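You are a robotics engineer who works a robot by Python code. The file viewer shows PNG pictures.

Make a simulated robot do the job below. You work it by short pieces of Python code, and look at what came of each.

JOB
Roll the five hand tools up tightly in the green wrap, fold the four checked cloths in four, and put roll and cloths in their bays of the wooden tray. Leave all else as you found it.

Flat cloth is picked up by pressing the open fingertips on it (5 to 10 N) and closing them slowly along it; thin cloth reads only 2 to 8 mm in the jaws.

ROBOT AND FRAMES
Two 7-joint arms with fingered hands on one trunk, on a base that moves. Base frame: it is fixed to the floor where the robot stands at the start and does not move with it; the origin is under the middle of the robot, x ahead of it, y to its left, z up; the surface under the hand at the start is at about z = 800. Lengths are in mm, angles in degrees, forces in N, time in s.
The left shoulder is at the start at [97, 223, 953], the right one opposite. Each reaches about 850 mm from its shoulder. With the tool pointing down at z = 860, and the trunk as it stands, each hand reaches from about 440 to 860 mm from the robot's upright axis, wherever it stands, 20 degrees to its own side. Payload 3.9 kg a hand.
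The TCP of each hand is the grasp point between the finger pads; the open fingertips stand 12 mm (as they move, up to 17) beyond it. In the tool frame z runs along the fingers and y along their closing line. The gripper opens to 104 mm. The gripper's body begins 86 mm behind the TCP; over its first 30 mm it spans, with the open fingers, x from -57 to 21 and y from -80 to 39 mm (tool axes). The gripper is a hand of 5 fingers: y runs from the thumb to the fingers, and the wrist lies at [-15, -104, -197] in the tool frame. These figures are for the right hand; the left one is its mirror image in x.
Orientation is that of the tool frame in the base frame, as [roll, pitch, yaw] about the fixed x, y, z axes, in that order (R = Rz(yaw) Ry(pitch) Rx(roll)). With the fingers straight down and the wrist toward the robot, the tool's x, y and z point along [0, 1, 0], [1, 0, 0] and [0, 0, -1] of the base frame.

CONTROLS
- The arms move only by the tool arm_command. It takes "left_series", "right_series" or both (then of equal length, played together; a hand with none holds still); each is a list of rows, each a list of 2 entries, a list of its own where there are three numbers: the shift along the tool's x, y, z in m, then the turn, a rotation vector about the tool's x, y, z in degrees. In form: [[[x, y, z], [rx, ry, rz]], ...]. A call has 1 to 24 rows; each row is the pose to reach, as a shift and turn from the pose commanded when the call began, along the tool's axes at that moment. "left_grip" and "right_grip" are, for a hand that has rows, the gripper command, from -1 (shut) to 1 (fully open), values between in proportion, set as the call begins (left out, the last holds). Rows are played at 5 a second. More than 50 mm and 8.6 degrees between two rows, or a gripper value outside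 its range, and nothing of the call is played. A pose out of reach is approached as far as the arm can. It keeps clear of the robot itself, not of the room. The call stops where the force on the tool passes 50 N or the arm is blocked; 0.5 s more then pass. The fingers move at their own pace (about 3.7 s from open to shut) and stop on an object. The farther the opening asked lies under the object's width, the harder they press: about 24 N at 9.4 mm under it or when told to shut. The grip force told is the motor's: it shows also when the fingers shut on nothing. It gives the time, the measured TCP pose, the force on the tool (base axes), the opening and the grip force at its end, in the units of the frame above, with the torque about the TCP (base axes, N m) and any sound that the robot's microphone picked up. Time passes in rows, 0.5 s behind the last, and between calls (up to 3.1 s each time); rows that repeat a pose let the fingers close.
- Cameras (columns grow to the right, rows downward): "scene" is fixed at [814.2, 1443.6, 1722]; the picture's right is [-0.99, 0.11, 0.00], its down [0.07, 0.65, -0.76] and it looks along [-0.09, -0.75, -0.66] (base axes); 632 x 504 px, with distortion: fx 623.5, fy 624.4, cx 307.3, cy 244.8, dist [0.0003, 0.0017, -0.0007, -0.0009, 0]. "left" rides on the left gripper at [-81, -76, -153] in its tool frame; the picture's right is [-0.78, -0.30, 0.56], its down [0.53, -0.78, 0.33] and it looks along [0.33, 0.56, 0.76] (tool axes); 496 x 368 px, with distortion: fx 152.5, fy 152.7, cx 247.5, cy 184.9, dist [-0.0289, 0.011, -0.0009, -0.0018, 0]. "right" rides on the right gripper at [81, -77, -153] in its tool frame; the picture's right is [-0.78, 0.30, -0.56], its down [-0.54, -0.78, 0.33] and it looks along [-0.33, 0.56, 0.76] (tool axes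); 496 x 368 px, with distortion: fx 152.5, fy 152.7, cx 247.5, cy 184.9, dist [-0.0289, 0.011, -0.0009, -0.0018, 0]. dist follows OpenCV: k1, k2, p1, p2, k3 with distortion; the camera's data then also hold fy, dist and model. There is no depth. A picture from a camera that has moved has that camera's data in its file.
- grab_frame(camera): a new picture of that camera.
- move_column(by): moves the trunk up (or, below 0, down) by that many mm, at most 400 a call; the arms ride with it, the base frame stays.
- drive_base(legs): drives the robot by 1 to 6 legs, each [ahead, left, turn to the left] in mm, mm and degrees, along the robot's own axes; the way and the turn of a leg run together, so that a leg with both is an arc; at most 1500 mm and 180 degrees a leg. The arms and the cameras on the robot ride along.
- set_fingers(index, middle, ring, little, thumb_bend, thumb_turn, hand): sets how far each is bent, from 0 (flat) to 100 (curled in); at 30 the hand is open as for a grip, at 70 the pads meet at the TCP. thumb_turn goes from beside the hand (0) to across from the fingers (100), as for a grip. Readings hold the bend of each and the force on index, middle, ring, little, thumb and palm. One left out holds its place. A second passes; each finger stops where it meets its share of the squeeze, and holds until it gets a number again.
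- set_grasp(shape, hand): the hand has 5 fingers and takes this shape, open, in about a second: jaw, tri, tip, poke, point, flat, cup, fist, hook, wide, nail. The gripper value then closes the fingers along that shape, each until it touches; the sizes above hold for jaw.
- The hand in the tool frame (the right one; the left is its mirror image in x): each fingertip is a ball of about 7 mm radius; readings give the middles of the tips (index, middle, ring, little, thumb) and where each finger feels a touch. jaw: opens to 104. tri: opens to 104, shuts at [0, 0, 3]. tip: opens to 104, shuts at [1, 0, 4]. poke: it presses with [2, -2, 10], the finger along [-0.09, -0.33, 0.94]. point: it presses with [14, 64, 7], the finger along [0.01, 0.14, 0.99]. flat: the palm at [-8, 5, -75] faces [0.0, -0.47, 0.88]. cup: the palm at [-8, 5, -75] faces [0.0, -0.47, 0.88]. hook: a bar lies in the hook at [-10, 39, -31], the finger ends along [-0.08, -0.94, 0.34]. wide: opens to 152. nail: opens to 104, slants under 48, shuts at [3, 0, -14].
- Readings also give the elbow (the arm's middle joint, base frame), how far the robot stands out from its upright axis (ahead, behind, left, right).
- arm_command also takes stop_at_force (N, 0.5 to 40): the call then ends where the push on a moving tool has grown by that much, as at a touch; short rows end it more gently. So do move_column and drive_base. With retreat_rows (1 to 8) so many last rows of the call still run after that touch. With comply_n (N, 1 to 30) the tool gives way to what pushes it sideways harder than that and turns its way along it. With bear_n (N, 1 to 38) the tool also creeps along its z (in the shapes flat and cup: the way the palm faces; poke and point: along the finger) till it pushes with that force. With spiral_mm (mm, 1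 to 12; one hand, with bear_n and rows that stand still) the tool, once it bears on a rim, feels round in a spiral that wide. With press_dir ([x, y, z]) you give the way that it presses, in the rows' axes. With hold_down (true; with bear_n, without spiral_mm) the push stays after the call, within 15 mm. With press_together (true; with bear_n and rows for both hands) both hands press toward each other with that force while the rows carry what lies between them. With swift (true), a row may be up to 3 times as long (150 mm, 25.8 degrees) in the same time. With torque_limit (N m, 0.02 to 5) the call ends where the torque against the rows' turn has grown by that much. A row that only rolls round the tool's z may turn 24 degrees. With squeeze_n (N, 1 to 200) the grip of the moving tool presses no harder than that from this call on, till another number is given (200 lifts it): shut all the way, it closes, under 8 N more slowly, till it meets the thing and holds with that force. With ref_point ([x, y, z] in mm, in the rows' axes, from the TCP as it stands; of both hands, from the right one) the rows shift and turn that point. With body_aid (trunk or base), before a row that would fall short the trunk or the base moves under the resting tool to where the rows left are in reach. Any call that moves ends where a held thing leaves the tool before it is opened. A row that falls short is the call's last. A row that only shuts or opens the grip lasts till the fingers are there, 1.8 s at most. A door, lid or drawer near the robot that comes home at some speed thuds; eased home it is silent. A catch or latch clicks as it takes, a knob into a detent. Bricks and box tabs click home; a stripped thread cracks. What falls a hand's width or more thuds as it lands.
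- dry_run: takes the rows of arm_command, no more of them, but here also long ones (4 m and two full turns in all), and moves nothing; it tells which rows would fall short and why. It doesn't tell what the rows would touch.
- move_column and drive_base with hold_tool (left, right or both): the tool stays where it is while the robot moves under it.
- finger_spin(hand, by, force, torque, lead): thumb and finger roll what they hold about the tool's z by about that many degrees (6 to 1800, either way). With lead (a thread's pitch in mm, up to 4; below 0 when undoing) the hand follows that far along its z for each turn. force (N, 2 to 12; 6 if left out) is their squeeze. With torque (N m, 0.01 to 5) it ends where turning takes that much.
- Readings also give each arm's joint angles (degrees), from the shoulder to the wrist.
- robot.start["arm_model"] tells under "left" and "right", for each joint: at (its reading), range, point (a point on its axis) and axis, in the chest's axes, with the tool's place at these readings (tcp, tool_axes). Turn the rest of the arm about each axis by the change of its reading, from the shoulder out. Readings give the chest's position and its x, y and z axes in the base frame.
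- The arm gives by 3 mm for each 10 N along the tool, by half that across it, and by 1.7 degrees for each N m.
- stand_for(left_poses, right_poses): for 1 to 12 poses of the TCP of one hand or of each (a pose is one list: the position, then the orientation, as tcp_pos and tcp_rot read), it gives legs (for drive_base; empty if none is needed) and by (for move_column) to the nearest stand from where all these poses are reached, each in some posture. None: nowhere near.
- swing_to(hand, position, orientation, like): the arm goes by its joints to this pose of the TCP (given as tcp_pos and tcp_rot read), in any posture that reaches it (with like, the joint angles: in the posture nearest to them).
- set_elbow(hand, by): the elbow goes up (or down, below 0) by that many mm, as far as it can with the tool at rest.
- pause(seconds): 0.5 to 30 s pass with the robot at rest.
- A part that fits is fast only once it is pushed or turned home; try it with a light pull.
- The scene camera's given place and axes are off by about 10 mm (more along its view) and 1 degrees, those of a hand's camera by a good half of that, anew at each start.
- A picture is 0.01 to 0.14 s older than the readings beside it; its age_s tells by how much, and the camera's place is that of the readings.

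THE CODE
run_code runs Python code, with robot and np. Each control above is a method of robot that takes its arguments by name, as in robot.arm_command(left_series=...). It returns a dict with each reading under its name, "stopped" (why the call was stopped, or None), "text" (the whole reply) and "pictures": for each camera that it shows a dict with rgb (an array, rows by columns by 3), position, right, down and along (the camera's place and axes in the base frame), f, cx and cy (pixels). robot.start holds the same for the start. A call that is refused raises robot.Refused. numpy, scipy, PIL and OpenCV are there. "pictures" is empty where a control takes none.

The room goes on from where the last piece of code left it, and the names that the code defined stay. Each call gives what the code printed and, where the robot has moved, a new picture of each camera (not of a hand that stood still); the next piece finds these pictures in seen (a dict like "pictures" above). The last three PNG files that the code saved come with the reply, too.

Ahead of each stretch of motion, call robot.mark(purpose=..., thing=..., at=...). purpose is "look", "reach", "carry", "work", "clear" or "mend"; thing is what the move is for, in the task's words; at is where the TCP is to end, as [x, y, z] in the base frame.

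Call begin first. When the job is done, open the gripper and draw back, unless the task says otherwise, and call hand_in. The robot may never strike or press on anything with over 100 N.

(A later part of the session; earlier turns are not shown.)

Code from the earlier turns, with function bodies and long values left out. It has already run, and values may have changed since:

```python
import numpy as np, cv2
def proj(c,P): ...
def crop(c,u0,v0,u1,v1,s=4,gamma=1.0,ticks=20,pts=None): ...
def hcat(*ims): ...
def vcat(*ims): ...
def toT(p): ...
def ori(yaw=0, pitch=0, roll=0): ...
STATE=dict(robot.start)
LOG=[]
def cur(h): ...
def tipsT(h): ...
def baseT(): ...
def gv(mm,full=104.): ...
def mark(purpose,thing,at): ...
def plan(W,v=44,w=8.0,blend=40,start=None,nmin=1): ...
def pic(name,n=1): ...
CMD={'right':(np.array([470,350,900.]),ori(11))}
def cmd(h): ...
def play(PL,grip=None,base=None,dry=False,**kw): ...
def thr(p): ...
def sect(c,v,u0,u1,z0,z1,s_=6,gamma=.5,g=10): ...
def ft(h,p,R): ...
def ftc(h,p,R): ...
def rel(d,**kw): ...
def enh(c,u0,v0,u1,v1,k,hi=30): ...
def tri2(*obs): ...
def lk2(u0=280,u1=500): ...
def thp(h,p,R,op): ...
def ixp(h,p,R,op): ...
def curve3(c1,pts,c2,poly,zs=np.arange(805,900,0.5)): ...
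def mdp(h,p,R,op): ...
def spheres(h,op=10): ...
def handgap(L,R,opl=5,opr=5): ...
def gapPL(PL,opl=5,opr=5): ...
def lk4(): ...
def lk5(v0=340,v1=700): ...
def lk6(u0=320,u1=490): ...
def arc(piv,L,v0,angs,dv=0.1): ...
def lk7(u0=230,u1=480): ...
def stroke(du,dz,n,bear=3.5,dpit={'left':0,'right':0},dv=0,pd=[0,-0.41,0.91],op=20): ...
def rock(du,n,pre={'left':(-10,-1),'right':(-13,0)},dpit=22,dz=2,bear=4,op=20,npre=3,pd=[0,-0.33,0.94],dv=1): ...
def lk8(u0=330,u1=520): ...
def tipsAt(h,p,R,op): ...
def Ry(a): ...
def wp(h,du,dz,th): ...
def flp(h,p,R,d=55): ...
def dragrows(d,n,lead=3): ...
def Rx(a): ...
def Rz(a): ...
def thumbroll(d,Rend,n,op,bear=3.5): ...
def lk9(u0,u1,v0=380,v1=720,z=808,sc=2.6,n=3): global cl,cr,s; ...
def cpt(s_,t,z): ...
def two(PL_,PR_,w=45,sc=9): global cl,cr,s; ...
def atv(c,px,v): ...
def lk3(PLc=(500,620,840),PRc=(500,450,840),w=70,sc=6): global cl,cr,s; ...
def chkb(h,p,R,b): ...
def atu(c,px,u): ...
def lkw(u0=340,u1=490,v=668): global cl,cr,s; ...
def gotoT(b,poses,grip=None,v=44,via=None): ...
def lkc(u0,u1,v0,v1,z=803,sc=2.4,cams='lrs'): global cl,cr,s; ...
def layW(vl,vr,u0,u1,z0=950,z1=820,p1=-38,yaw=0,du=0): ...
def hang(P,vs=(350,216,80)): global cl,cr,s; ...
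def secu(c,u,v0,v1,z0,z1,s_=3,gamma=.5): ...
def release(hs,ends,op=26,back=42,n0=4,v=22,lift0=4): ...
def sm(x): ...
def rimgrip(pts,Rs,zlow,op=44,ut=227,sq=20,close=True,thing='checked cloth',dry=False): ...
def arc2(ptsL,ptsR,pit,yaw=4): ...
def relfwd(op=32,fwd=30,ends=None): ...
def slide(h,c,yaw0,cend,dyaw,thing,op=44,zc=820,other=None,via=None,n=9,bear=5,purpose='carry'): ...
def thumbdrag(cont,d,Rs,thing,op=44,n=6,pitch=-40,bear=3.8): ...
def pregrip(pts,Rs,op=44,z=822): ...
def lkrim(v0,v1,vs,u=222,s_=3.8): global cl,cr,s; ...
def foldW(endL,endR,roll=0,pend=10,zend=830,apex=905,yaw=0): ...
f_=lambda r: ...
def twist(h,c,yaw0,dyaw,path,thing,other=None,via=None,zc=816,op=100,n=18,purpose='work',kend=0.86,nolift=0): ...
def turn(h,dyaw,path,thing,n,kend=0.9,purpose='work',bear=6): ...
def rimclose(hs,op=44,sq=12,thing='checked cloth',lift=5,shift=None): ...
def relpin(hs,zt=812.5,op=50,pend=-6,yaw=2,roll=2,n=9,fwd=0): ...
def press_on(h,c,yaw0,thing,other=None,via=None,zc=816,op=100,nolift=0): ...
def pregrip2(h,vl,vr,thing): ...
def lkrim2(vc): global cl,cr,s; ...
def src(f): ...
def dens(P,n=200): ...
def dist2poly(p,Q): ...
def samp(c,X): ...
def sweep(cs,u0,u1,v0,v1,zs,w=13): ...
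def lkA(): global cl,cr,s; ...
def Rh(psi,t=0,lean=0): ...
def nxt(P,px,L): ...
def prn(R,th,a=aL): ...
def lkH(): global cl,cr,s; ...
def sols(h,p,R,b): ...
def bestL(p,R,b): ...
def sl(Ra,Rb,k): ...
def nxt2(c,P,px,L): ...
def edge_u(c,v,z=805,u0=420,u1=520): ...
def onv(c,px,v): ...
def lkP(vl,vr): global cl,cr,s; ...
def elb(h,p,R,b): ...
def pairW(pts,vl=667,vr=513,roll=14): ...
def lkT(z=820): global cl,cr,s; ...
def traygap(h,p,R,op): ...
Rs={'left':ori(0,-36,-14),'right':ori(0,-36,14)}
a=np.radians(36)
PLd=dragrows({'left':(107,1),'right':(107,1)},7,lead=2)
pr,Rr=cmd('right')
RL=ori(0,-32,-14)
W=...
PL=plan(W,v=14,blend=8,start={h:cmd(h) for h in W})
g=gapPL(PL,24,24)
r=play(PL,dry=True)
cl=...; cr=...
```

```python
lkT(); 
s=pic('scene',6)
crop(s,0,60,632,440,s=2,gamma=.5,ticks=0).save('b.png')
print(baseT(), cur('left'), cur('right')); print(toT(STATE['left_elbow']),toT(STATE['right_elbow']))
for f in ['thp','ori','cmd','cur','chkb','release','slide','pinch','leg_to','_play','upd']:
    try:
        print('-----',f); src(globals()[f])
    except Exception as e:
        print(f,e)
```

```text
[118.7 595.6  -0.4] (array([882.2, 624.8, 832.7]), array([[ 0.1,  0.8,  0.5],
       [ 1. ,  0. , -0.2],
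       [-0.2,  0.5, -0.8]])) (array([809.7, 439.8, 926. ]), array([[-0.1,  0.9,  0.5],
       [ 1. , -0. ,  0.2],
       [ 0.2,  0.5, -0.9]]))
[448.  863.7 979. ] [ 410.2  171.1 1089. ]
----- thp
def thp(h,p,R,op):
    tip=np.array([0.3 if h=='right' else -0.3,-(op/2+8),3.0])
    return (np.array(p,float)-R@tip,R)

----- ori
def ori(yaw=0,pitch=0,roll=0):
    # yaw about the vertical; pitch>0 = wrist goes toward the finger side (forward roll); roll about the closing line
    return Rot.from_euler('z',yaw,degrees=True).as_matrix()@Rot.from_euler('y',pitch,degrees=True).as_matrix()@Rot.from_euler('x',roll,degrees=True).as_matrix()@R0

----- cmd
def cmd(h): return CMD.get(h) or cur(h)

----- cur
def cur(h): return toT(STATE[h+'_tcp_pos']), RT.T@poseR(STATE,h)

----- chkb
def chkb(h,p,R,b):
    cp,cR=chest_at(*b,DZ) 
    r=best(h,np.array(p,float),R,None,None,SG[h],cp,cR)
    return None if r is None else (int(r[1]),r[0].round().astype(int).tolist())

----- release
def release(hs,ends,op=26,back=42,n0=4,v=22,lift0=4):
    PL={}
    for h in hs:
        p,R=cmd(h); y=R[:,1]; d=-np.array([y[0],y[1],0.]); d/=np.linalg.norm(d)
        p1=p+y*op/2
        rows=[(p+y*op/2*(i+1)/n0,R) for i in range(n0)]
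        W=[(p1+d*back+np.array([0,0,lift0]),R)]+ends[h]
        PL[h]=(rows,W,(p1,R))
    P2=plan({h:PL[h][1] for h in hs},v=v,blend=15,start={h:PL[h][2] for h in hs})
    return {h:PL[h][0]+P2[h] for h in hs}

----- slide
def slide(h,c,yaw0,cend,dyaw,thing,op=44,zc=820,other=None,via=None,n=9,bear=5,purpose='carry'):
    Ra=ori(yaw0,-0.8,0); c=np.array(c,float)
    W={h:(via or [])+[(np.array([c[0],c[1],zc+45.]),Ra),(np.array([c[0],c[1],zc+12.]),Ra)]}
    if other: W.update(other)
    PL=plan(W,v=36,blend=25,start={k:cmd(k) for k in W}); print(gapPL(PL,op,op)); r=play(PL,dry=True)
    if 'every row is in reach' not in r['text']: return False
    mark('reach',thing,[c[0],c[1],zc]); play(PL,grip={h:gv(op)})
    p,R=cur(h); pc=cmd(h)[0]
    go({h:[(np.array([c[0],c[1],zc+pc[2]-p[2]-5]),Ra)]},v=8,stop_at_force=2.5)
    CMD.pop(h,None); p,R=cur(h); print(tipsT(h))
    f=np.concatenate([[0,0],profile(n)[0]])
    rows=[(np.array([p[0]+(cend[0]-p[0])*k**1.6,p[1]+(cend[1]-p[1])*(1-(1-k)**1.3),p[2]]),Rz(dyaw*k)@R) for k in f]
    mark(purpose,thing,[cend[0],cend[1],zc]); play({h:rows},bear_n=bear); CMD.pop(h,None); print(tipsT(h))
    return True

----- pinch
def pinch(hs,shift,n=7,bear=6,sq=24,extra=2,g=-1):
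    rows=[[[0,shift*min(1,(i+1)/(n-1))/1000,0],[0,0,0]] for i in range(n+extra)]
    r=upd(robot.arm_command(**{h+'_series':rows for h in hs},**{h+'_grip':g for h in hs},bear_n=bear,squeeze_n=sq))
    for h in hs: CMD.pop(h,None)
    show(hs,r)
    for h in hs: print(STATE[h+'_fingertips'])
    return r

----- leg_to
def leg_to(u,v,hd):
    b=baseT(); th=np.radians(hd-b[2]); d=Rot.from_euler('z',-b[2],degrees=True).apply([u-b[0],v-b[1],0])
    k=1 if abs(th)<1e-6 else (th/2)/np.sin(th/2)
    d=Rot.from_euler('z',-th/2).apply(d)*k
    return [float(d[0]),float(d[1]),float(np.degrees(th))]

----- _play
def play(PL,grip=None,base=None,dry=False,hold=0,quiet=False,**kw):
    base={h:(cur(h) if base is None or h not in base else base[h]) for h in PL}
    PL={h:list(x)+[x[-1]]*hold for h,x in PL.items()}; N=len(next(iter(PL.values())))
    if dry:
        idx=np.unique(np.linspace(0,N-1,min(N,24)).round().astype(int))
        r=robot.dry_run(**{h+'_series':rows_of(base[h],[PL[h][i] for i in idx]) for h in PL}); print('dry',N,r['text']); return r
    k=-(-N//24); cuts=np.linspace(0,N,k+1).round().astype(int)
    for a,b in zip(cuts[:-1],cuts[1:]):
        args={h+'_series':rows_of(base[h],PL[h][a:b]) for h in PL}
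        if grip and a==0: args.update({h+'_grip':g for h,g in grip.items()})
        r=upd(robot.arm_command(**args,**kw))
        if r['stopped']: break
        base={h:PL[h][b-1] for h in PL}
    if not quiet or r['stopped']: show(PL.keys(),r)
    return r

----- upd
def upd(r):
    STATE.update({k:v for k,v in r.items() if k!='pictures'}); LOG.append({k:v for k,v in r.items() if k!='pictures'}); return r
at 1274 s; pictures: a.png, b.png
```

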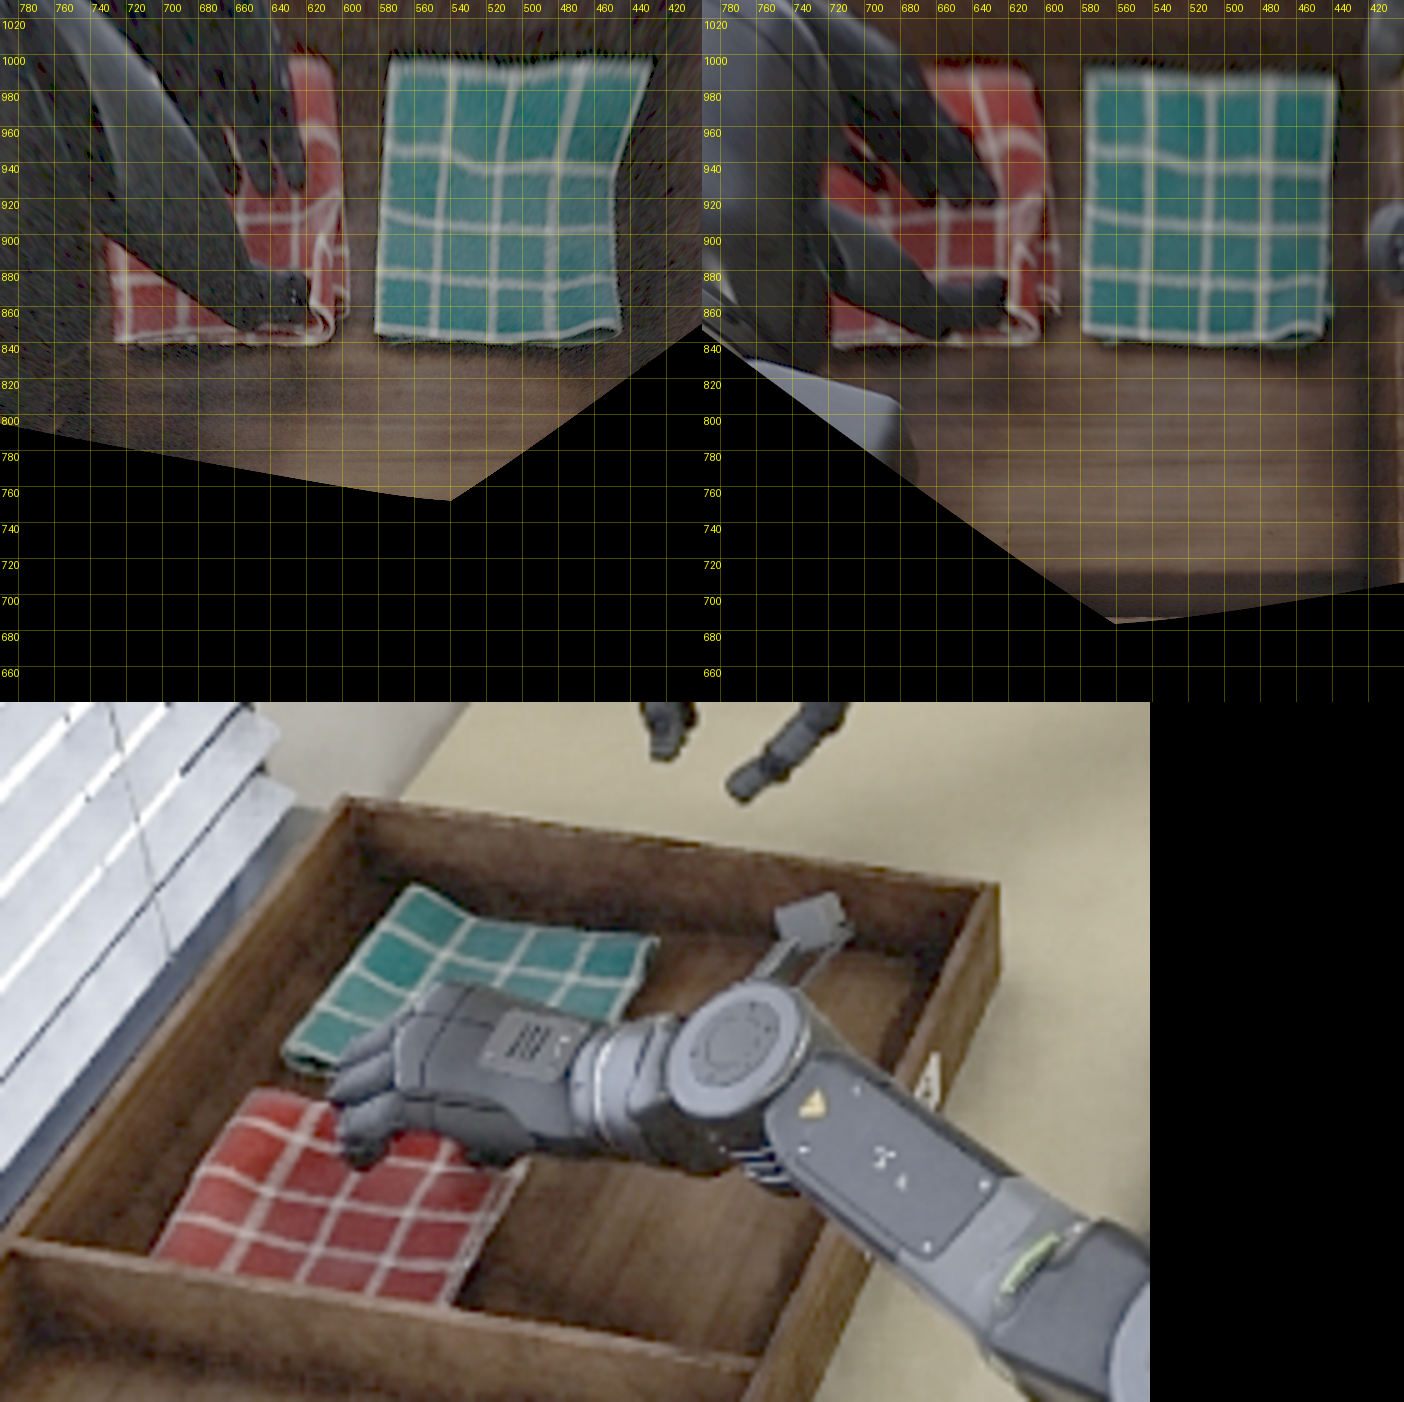

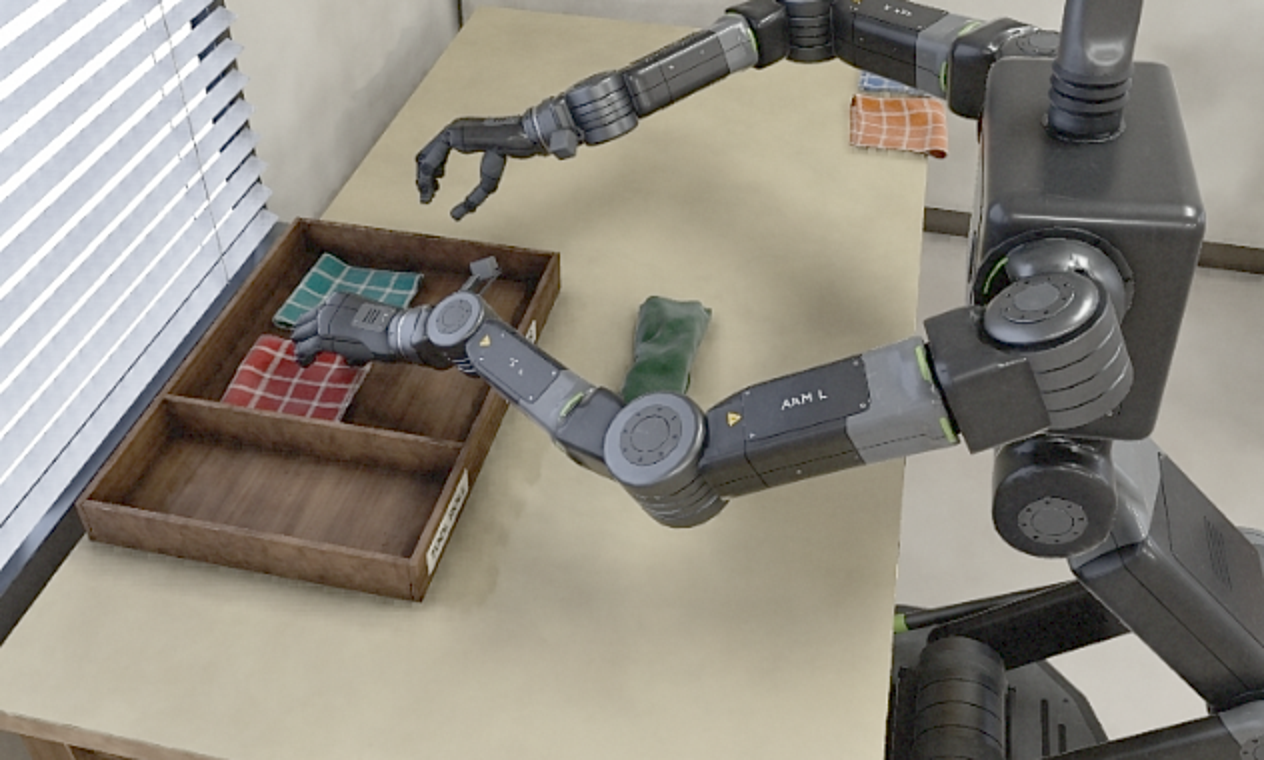

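```python
cl=pic('left',10); cr=pic('right',10)
def zoomat(c,P,w=45,sc=8,gamma=.4):
    x,y=proj(c,np.array(P,float))[:2] if np.ndim(proj(c,np.array(P,float)))==1 else proj(c,np.array(P,float))[0][:2]
    x=int(x);y=int(y)
    return crop(c,max(0,x-w),max(0,y-w),x+w,y+w,s=sc,gamma=gamma,ticks=0)
hcat(zoomat(cl,(870,615,818)),zoomat(cr,(870,615,818),w=30,sc=12)).save('a.png')
print(tipsT('left'))
```

```text
[[900.  617.9 841.1]
 [900.6 634.5 837.5]
 [901.6 651.1 837.4]
 [900.2 670.3 846.6]
 [866.9 623.6 819.5]]
at 1274 s; pictures: a.png
```

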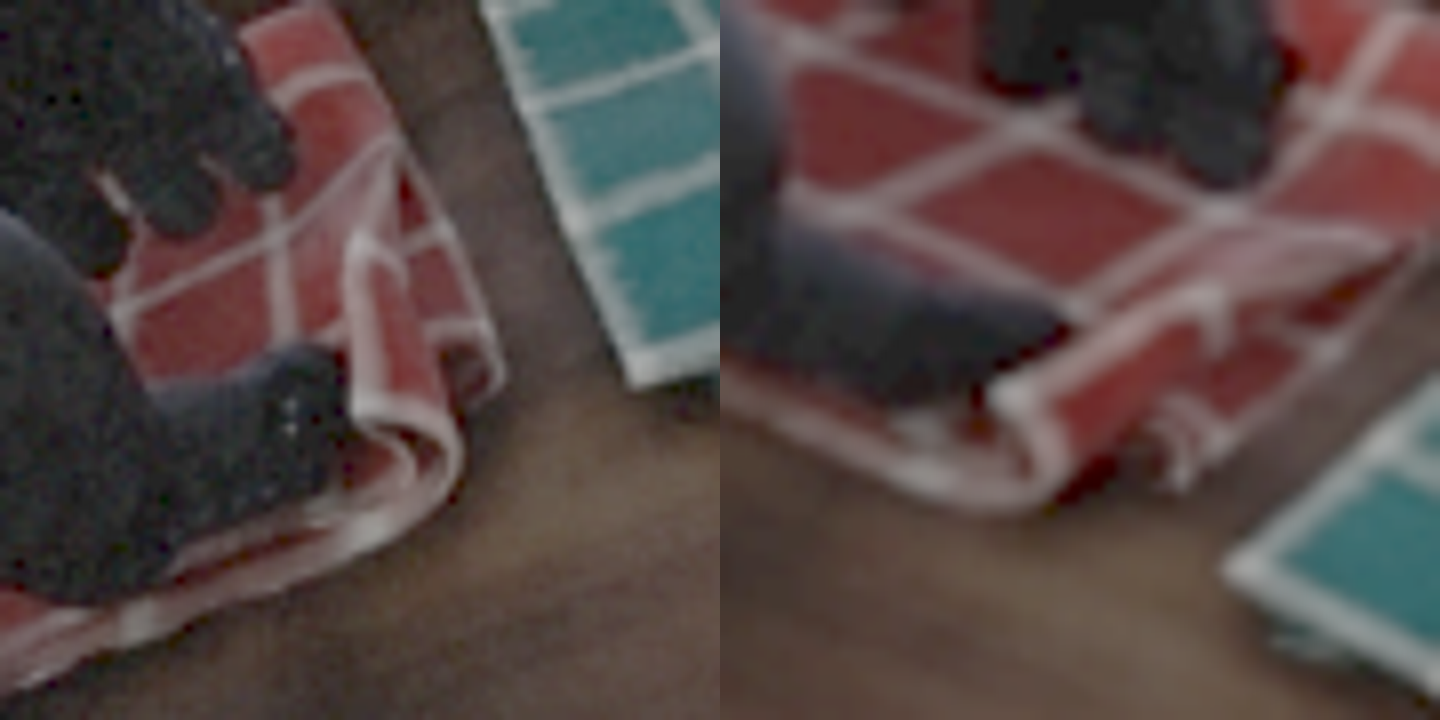

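```python
CMD.clear()
p,R=cur('left')
W={'left':[(p+np.array([0,-8,2.5]),R),(p+np.array([-1,-24,2.0]),R)]}
PL=plan(W,v=7,blend=4)
mark('work','red checked cloth',PL['left'][-1][0])
play(PL)
print(tipsT('left'))
cl=pic('left',10); cr=pic('right',10)
hcat(zoomat(cl,(870,605,818)),zoomat(cr,(870,605,818),w=30,sc=12)).save('a.png')
```

```text
left T [881.7 601.  833.8] ypr [  0.1 -32.3 -13.8] F [-0.2  0.   1. ] gap 23.1 gf 0.0 ff [0.0, 0.0, 0.0, 0.0, 0.1, 0.1] q [ 68.   8. -71.  51.  -1. -31.  80.]
[[899.5 594.1 842.2]
 [900.1 610.7 838.6]
 [901.1 627.3 838.5]
 [899.8 646.5 847.7]
 [866.5 599.8 820.6]]
at 1275 s; pictures: scene, left, a.png
```

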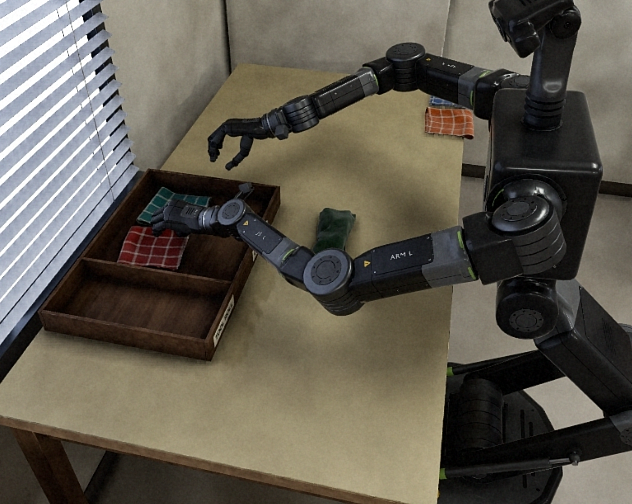

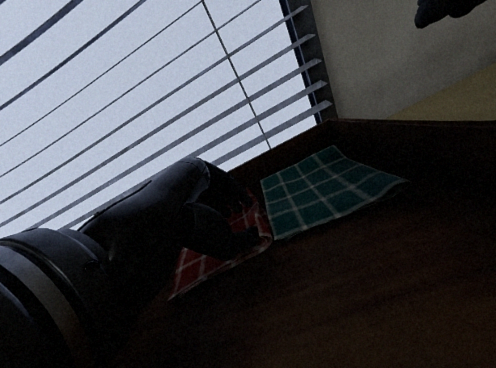

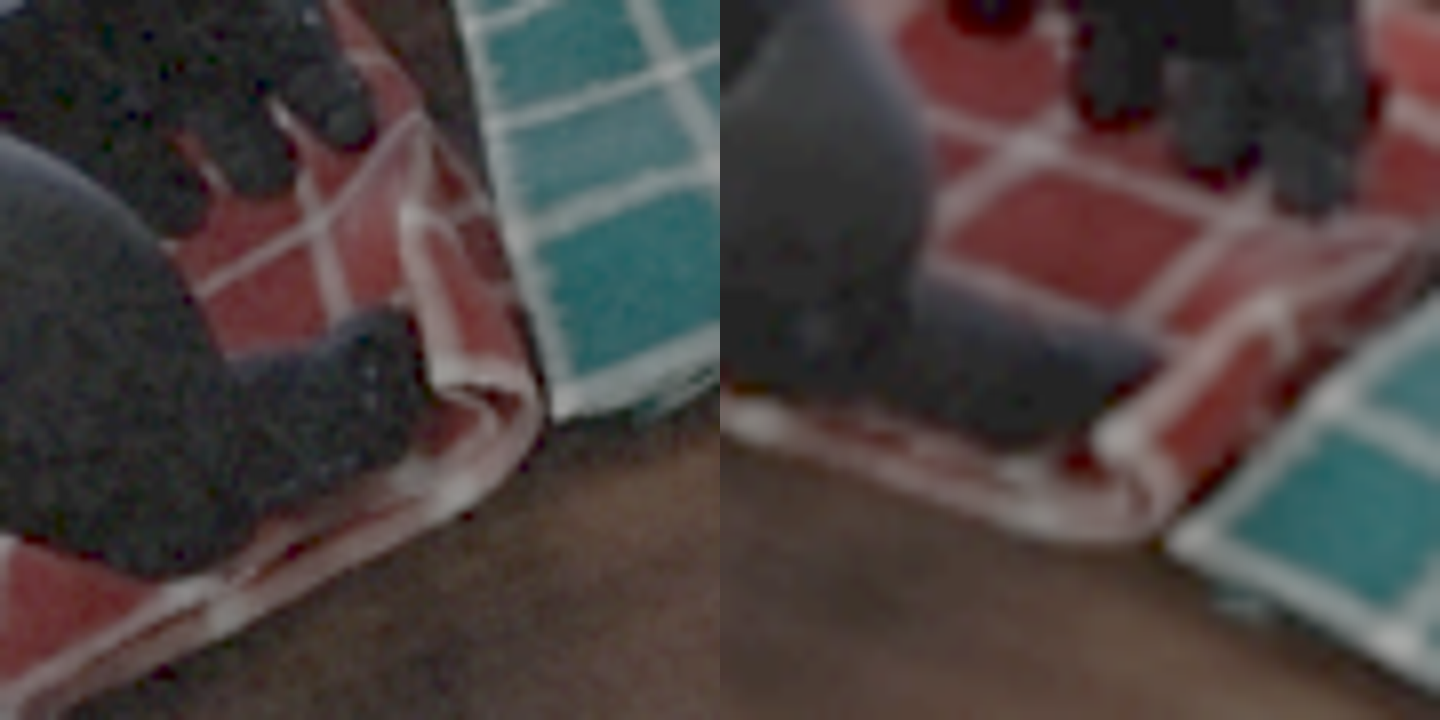

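```python
lkT()
hcat(secu(cl,850,560,680,795,855,s_=6,gamma=.4),secu(cr,850,560,680,795,855,s_=6,gamma=.42)).save('b.png')
```

```text
at 1275 s; pictures: a.png, b.png
```

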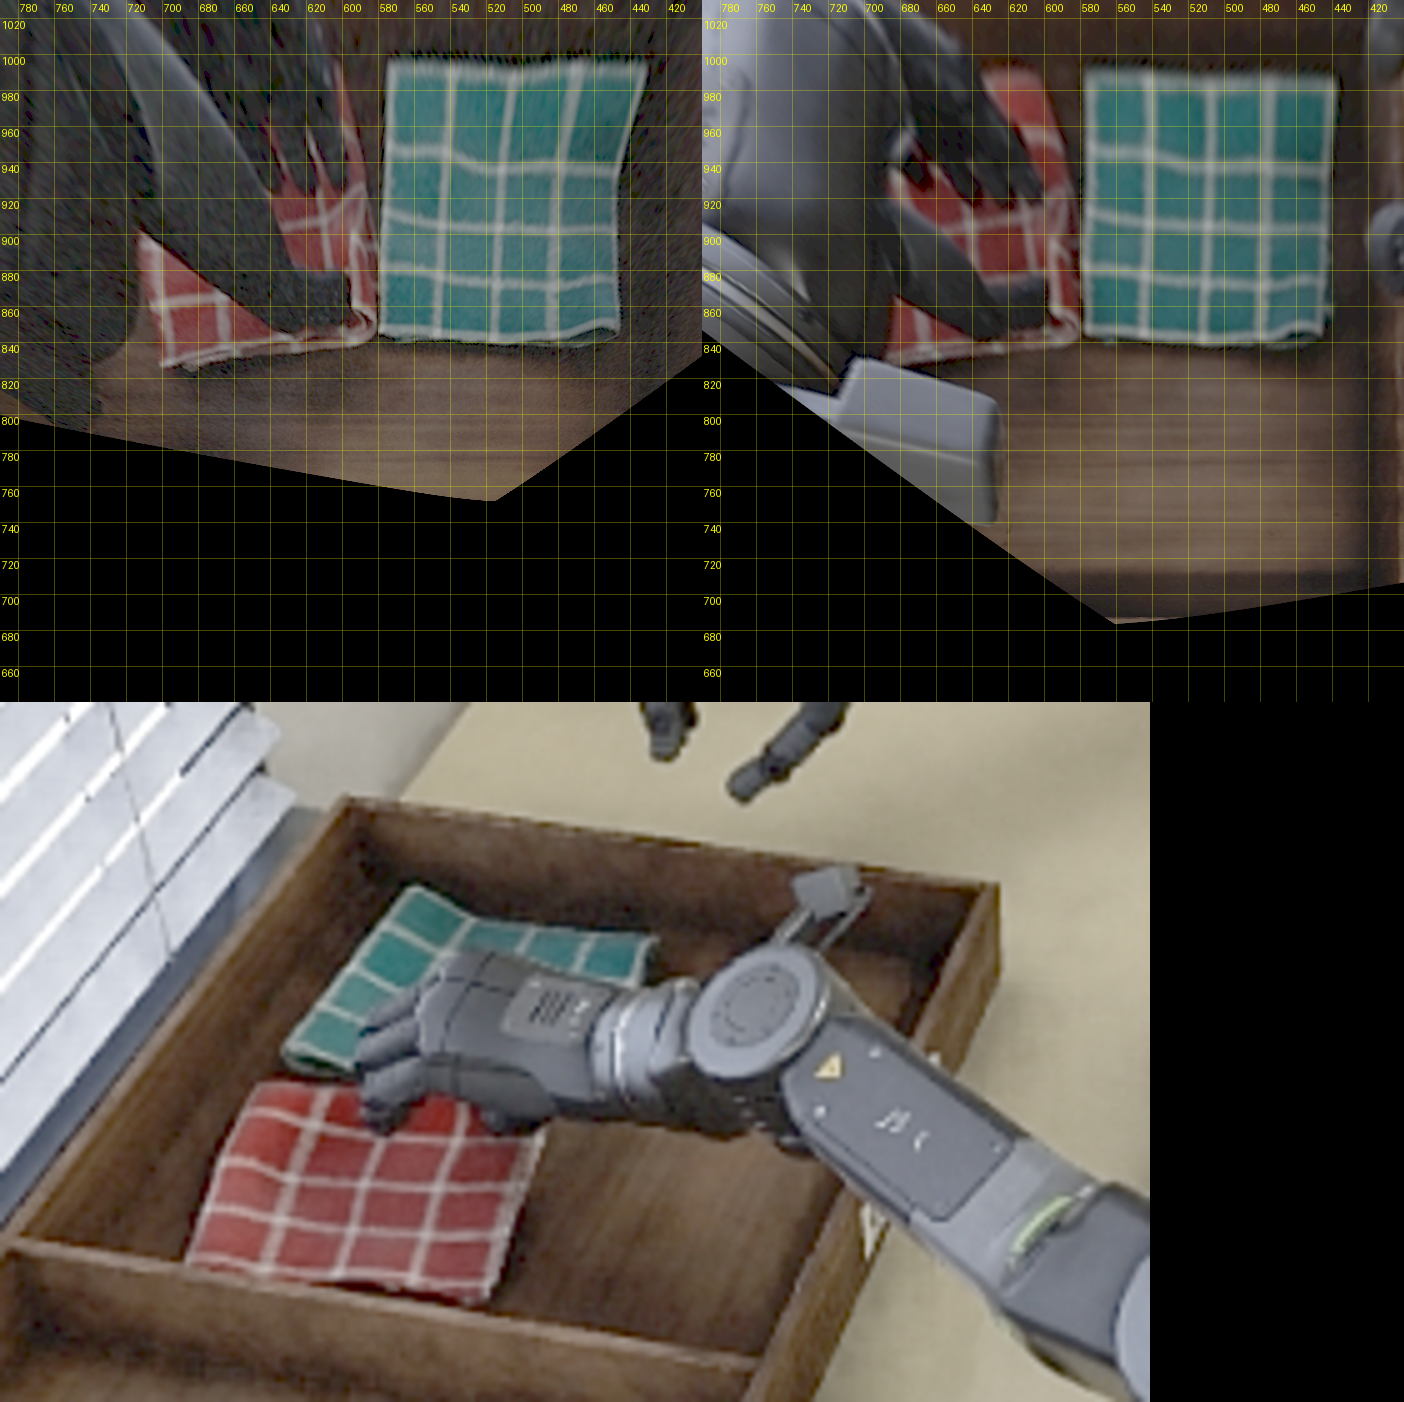

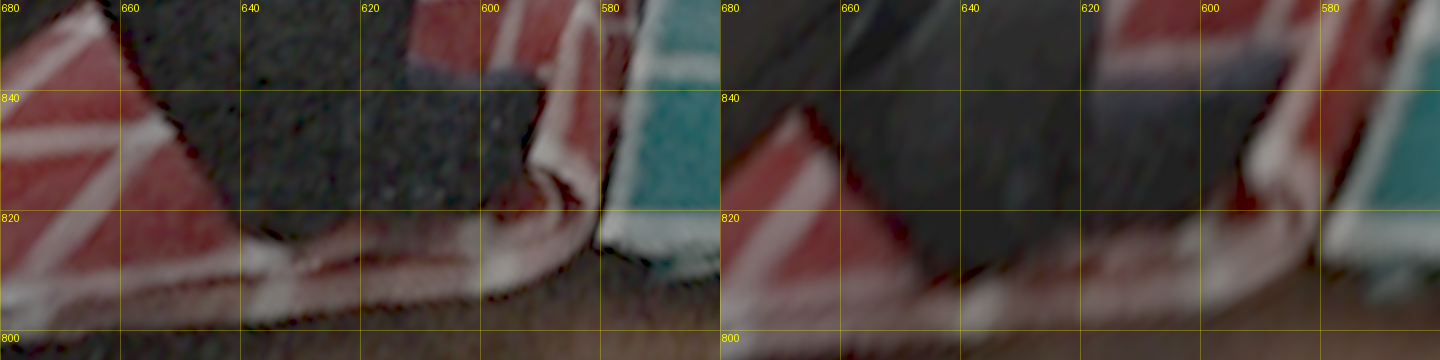

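```python
p,R=cmd('left')
W={'left':[(p+np.array([0,3,-4.]),R),(p+np.array([4,14,-4.]),R),(p+np.array([7,27,-4.]),R),(p+np.array([7,30,8.]),R),(p+np.array([2,52,36.]),R)]}
PL=plan(W,v=9,blend=4); print(len(PL['left']),[traygap('left',a,b,24) for a,b in PL['left'][::3]])
mark('work','red checked cloth',PL['left'][-1][0])
play(PL)
print(tipsT('left'))
lkT()
hcat(zoomat(cl,(870,615,818)),zoomat(cr,(870,615,818),w=30,sc=12)).save('b.png')
```

```text
10 [(30.3, 0, 28), (34.4, 0, 28), (56.2, 0, 28), (57.8, 3, 15)]
left T [883.6 653.  870.2] ypr [ -0.3 -32.  -13.7] F [-0.  -0.3  0.8] gap 23.4 gf 0.1 ff [0.0, 0.0, 0.0, 0.1, 0.0, 0.1] q [ 71.  17. -71.  60.   9. -32.  73.]
[[901.3 646.  878.5]
 [902.  662.6 874.9]
 [903.1 679.2 874.8]
 [902.  698.4 884. ]
 [868.2 651.9 857. ]]
at 1278 s; pictures: scene, left, a.png, b.png
```

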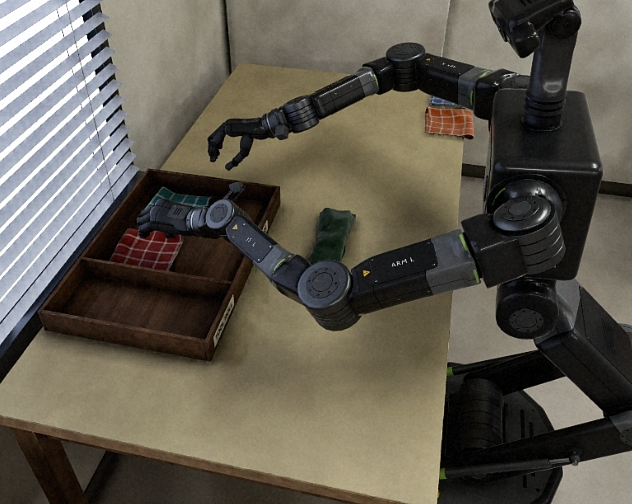

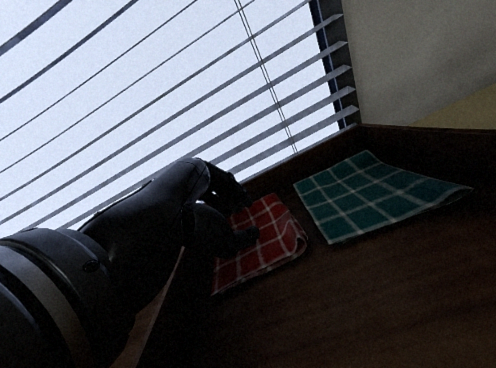

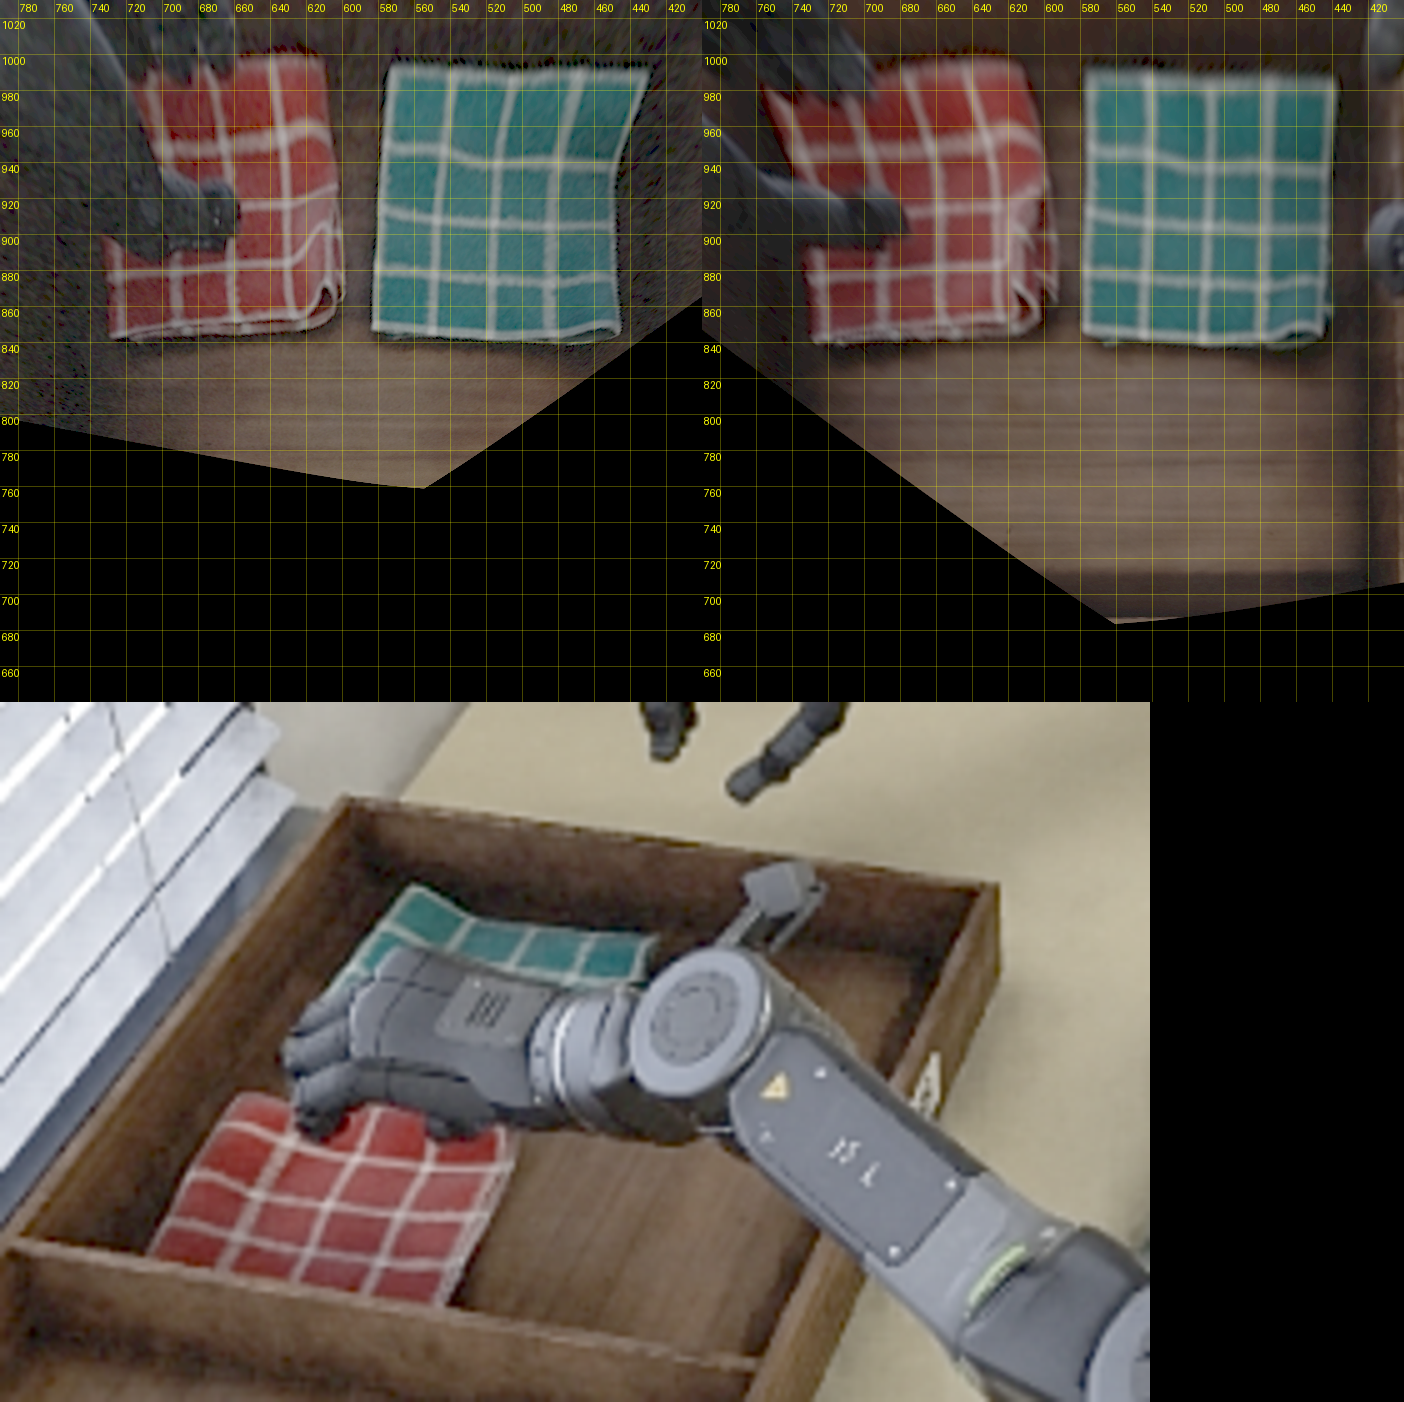

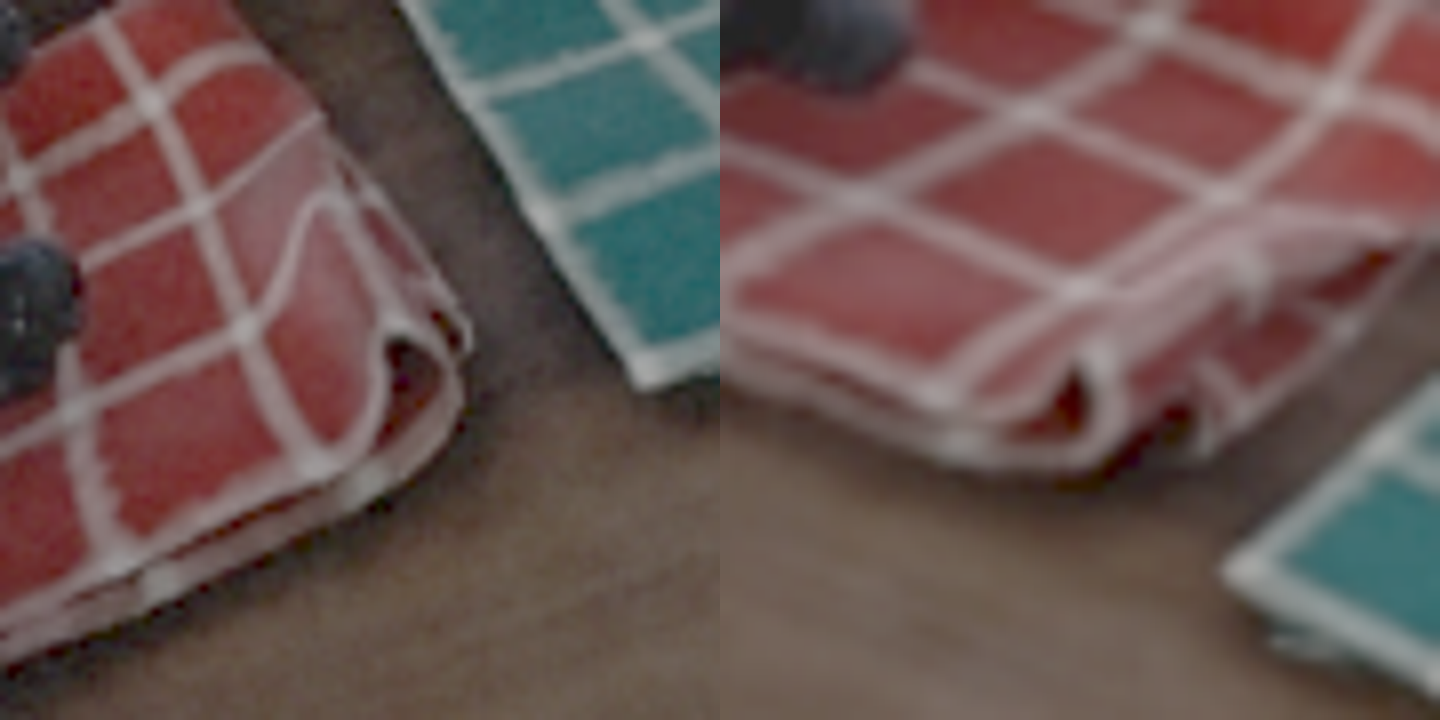

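```python
b=(-191,-189,0); b0=baseT()
poses={'left':thp('left',(215,-101,935),ori(0,-42,-14),44),'right':thp('right',(215,-277,935),ori(0,-42,14),44)}
dth=b0[2]-b[2]; W={}
for h,(p,R) in poses.items():
    q=Rz(dth)@(np.array(p,float)-np.array([b[0],b[1],0.]))+np.array([b0[0],b0[1],0.])
    W[h]=[(q,Rz(dth)@R)]
W['left']=[(np.array([850,660,935.]),ori(0,-33,-14))]+W['left']
W['right']=[(np.array([780,455,950.]),ori(0,-33,14))]+W['right']
PL=plan(W,v=40,start={h:cmd(h) for h in W}); print('gap',gapPL(PL,44,44),[traygap('left',a,c,44)[0] for a,c in PL['left']]); r=play(PL,dry=True)
print({h:W[h][-1][0] for h in W})
print({k:v for k,v in STATE.items() if 'stand' in k or 'out' in k})
```

```text
gap (np.float64(50.3), 34, 34) [68.6, 89.9, 91.9, 76.9, 65.9, 61.3, 71.0, 94.9, 120.1, 137.0, 146.5]
dry 11 left hand would fall short: row 11 (row 11: joint 4 at its end (1 is at the shoulder); short by 16.0 mm and 0.0 degrees; the last pose is in reach with the trunk moved by 50.0 mm; with body_aid the robot looks for a place from which the rows are in reach)
right hand would fall short: row 10, 11 (row 10: joint 4 at its end (1 is at the shoulder); short by 9.0 mm and 0.0 degrees; the last pose is in reach with the trunk moved by 50.0 mm; with body_aid the robot looks for a place from which the rows are in reach)
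left fingertips at the last pose, as now bent (base frame): [[744.0, 469.0, 969.0], [751.0, 484.0, 966.0], [757.0, 500.0, 966.0], [760.0, 518.0, 973.0], [718.0, 484.0, 942.0]]
right fingertips at the last pose, as now bent (base frame): [[691.0, 312.0, 969.0], [688.0, 296.0, 966.0], [683.0, 279.0, 966.0], [675.0, 264.0, 974.0], [662.0, 315.0, 942.0]]
{'left': array([545.8, 681.7, 957.2]), 'right': array([544.5, 503.7, 957.2])}
{'stands out': [800.0, 400.0, 380.0, 490.0], "right joints allow a turn about the tool's z of": [140.0, -110.0], "left joints allow a turn about the tool's z of": [60.0, -80.0]}
at 1278 s; pictures: scene
```

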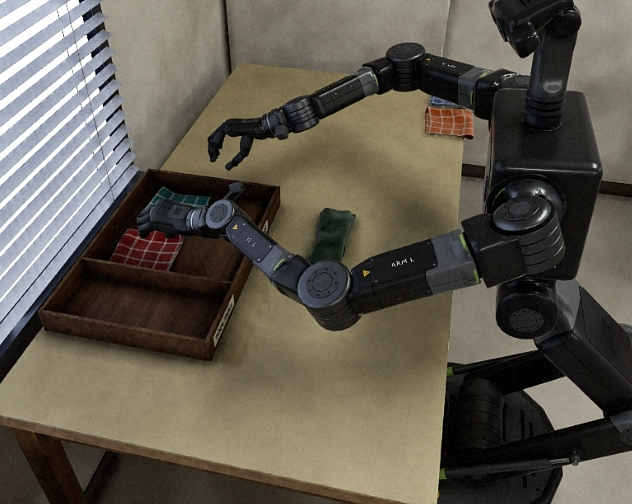

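```python
poses={'left':thp('left',(255,-101,935),ori(0,-36,-14),44),'right':thp('right',(255,-277,935),ori(0,-36,14),44)}
W={}
for h,(p,R) in poses.items():
    q=Rz(dth)@(np.array(p,float)-np.array([b[0],b[1],0.]))+np.array([b0[0],b0[1],0.])
    W[h]=[(q,Rz(dth)@R)]
W['left']=[(np.array([850,660,935.]),ori(0,-33,-14))]+W['left']
W['right']=[(np.array([780,455,950.]),ori(0,-33,14))]+W['right']
PL=plan(W,v=40,start={h:cmd(h) for h in W}); print('gap',gapPL(PL,44,44)); r=play(PL,dry=True)
if 'every row is in reach' in r['text']:
    mark('clear','red and teal checked cloths',PL['left'][-1][0])
    play(PL,grip={'left':gv(44),'right':gv(44)})
    print(toT(STATE['left_elbow']),toT(STATE['right_elbow']))
```

```text
gap (np.float64(50.3), 34, 34)
dry 10 every row is in reach
left fingertips at the last pose, as now bent (base frame): [[785.0, 456.0, 964.0], [792.0, 471.0, 961.0], [797.0, 486.0, 961.0], [801.0, 504.0, 969.0], [757.0, 471.0, 941.0]]
right fingertips at the last pose, as now bent (base frame): [[732.0, 298.0, 965.0], [729.0, 282.0, 961.0], [724.0, 265.0, 961.0], [716.0, 251.0, 970.0], [700.0, 302.0, 942.0]]
left T [588.3 683.2 956. ] ypr [ -0.7 -35.5 -13.8] F [ 0.  -0.4  0.7] gap 42.7 gf 0.2 ff [0.0, 0.1, 0.0, 0.0, 0.0, 0.1] q [ 60.  46. -71. 139.  -1. -79.  85.]
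right T [587.  503.9 955.8] ypr [ -0.3 -35.6  13.7] F [-1.3 -0.5 -1.7] gap 42.3 gf 0.1 ff [0.0, 0.1, 0.1, 0.0, 0.1, 0.0] q [ 80.  48. -93. 139.  -0. -80. 100.]
[ 357.4 1042.5  991. ] [ 377.7  141.7 1063. ]
at 1280 s; pictures: scene, right, left
```

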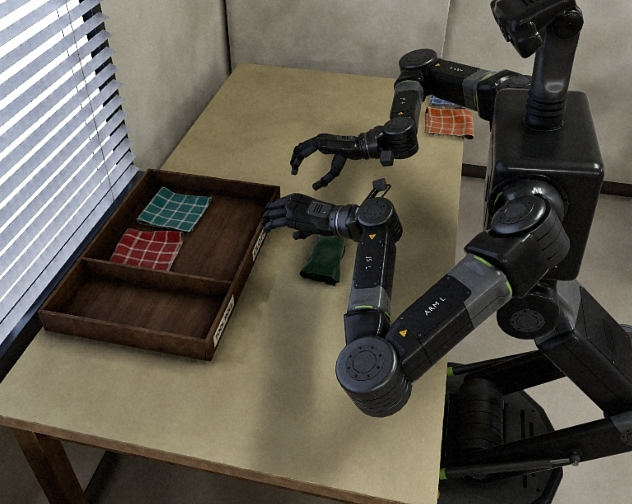

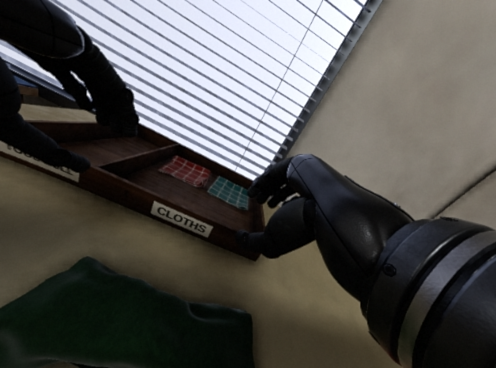

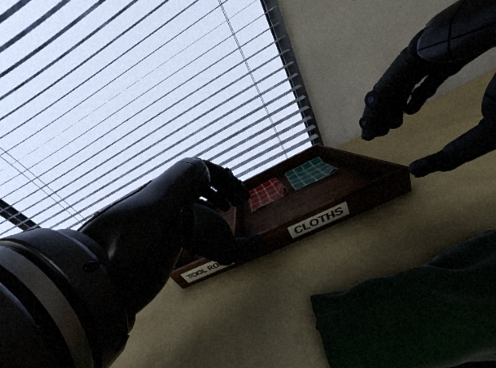

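```python
s=pic('scene',4)
crop(s,430,120,632,260,s=5,gamma=.5).save('a.png')
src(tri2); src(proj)
import inspect
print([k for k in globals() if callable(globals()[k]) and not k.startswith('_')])
print(sorted(set((round(toT(np.array([l['base_pos'][0],l['base_pos'][1],0]))[0]),round(toT(np.array([l['base_pos'][0],l['base_pos'][1],0]))[1])) for l in LOG if 'base_pos' in l),key=lambda x:x[1])[:8] if any('base_pos' in l for l in LOG) else [k for k in STATE])
```

```text
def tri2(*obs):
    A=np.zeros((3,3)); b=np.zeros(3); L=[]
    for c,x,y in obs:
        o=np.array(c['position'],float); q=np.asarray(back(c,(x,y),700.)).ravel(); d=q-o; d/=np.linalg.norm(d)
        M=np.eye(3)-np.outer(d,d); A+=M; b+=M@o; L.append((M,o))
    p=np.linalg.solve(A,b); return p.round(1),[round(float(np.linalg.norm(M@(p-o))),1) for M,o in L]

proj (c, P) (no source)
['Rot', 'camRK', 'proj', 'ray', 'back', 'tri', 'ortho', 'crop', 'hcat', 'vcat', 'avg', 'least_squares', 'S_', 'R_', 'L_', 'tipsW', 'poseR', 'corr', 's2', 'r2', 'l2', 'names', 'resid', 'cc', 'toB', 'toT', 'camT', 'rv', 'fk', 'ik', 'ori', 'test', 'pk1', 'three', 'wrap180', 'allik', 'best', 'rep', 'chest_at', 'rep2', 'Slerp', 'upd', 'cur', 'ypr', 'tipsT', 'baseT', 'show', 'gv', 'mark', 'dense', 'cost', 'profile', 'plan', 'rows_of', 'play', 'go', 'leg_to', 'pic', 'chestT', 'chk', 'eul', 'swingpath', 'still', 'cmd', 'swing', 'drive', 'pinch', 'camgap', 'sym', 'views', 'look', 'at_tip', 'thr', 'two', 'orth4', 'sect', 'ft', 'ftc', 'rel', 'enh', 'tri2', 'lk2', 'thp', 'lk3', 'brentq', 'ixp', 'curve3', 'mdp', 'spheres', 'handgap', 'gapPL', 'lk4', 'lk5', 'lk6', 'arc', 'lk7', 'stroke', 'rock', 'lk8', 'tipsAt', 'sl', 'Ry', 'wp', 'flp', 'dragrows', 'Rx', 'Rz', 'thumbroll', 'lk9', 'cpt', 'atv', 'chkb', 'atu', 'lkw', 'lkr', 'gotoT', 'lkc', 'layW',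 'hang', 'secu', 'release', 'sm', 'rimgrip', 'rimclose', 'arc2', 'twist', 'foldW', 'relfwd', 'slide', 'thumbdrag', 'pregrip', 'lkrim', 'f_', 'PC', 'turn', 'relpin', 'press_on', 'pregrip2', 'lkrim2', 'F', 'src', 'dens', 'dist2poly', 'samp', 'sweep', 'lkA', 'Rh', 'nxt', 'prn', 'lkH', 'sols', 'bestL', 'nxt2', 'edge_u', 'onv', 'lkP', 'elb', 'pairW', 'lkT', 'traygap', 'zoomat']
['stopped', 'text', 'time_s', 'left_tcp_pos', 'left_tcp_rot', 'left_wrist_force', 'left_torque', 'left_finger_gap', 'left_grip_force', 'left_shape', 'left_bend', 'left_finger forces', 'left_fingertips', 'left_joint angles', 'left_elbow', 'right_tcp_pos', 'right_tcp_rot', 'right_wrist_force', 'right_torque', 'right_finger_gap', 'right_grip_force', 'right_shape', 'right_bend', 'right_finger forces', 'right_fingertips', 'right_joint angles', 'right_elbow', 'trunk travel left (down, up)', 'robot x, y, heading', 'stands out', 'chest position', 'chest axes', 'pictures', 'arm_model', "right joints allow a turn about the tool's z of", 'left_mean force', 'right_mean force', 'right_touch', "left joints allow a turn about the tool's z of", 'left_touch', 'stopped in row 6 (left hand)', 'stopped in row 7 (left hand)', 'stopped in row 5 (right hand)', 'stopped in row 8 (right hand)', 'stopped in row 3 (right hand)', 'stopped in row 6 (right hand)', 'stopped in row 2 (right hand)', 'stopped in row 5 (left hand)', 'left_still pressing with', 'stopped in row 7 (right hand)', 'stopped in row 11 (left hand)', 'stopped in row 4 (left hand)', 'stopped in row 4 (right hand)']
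at 1280 s; pictures: a.png
```

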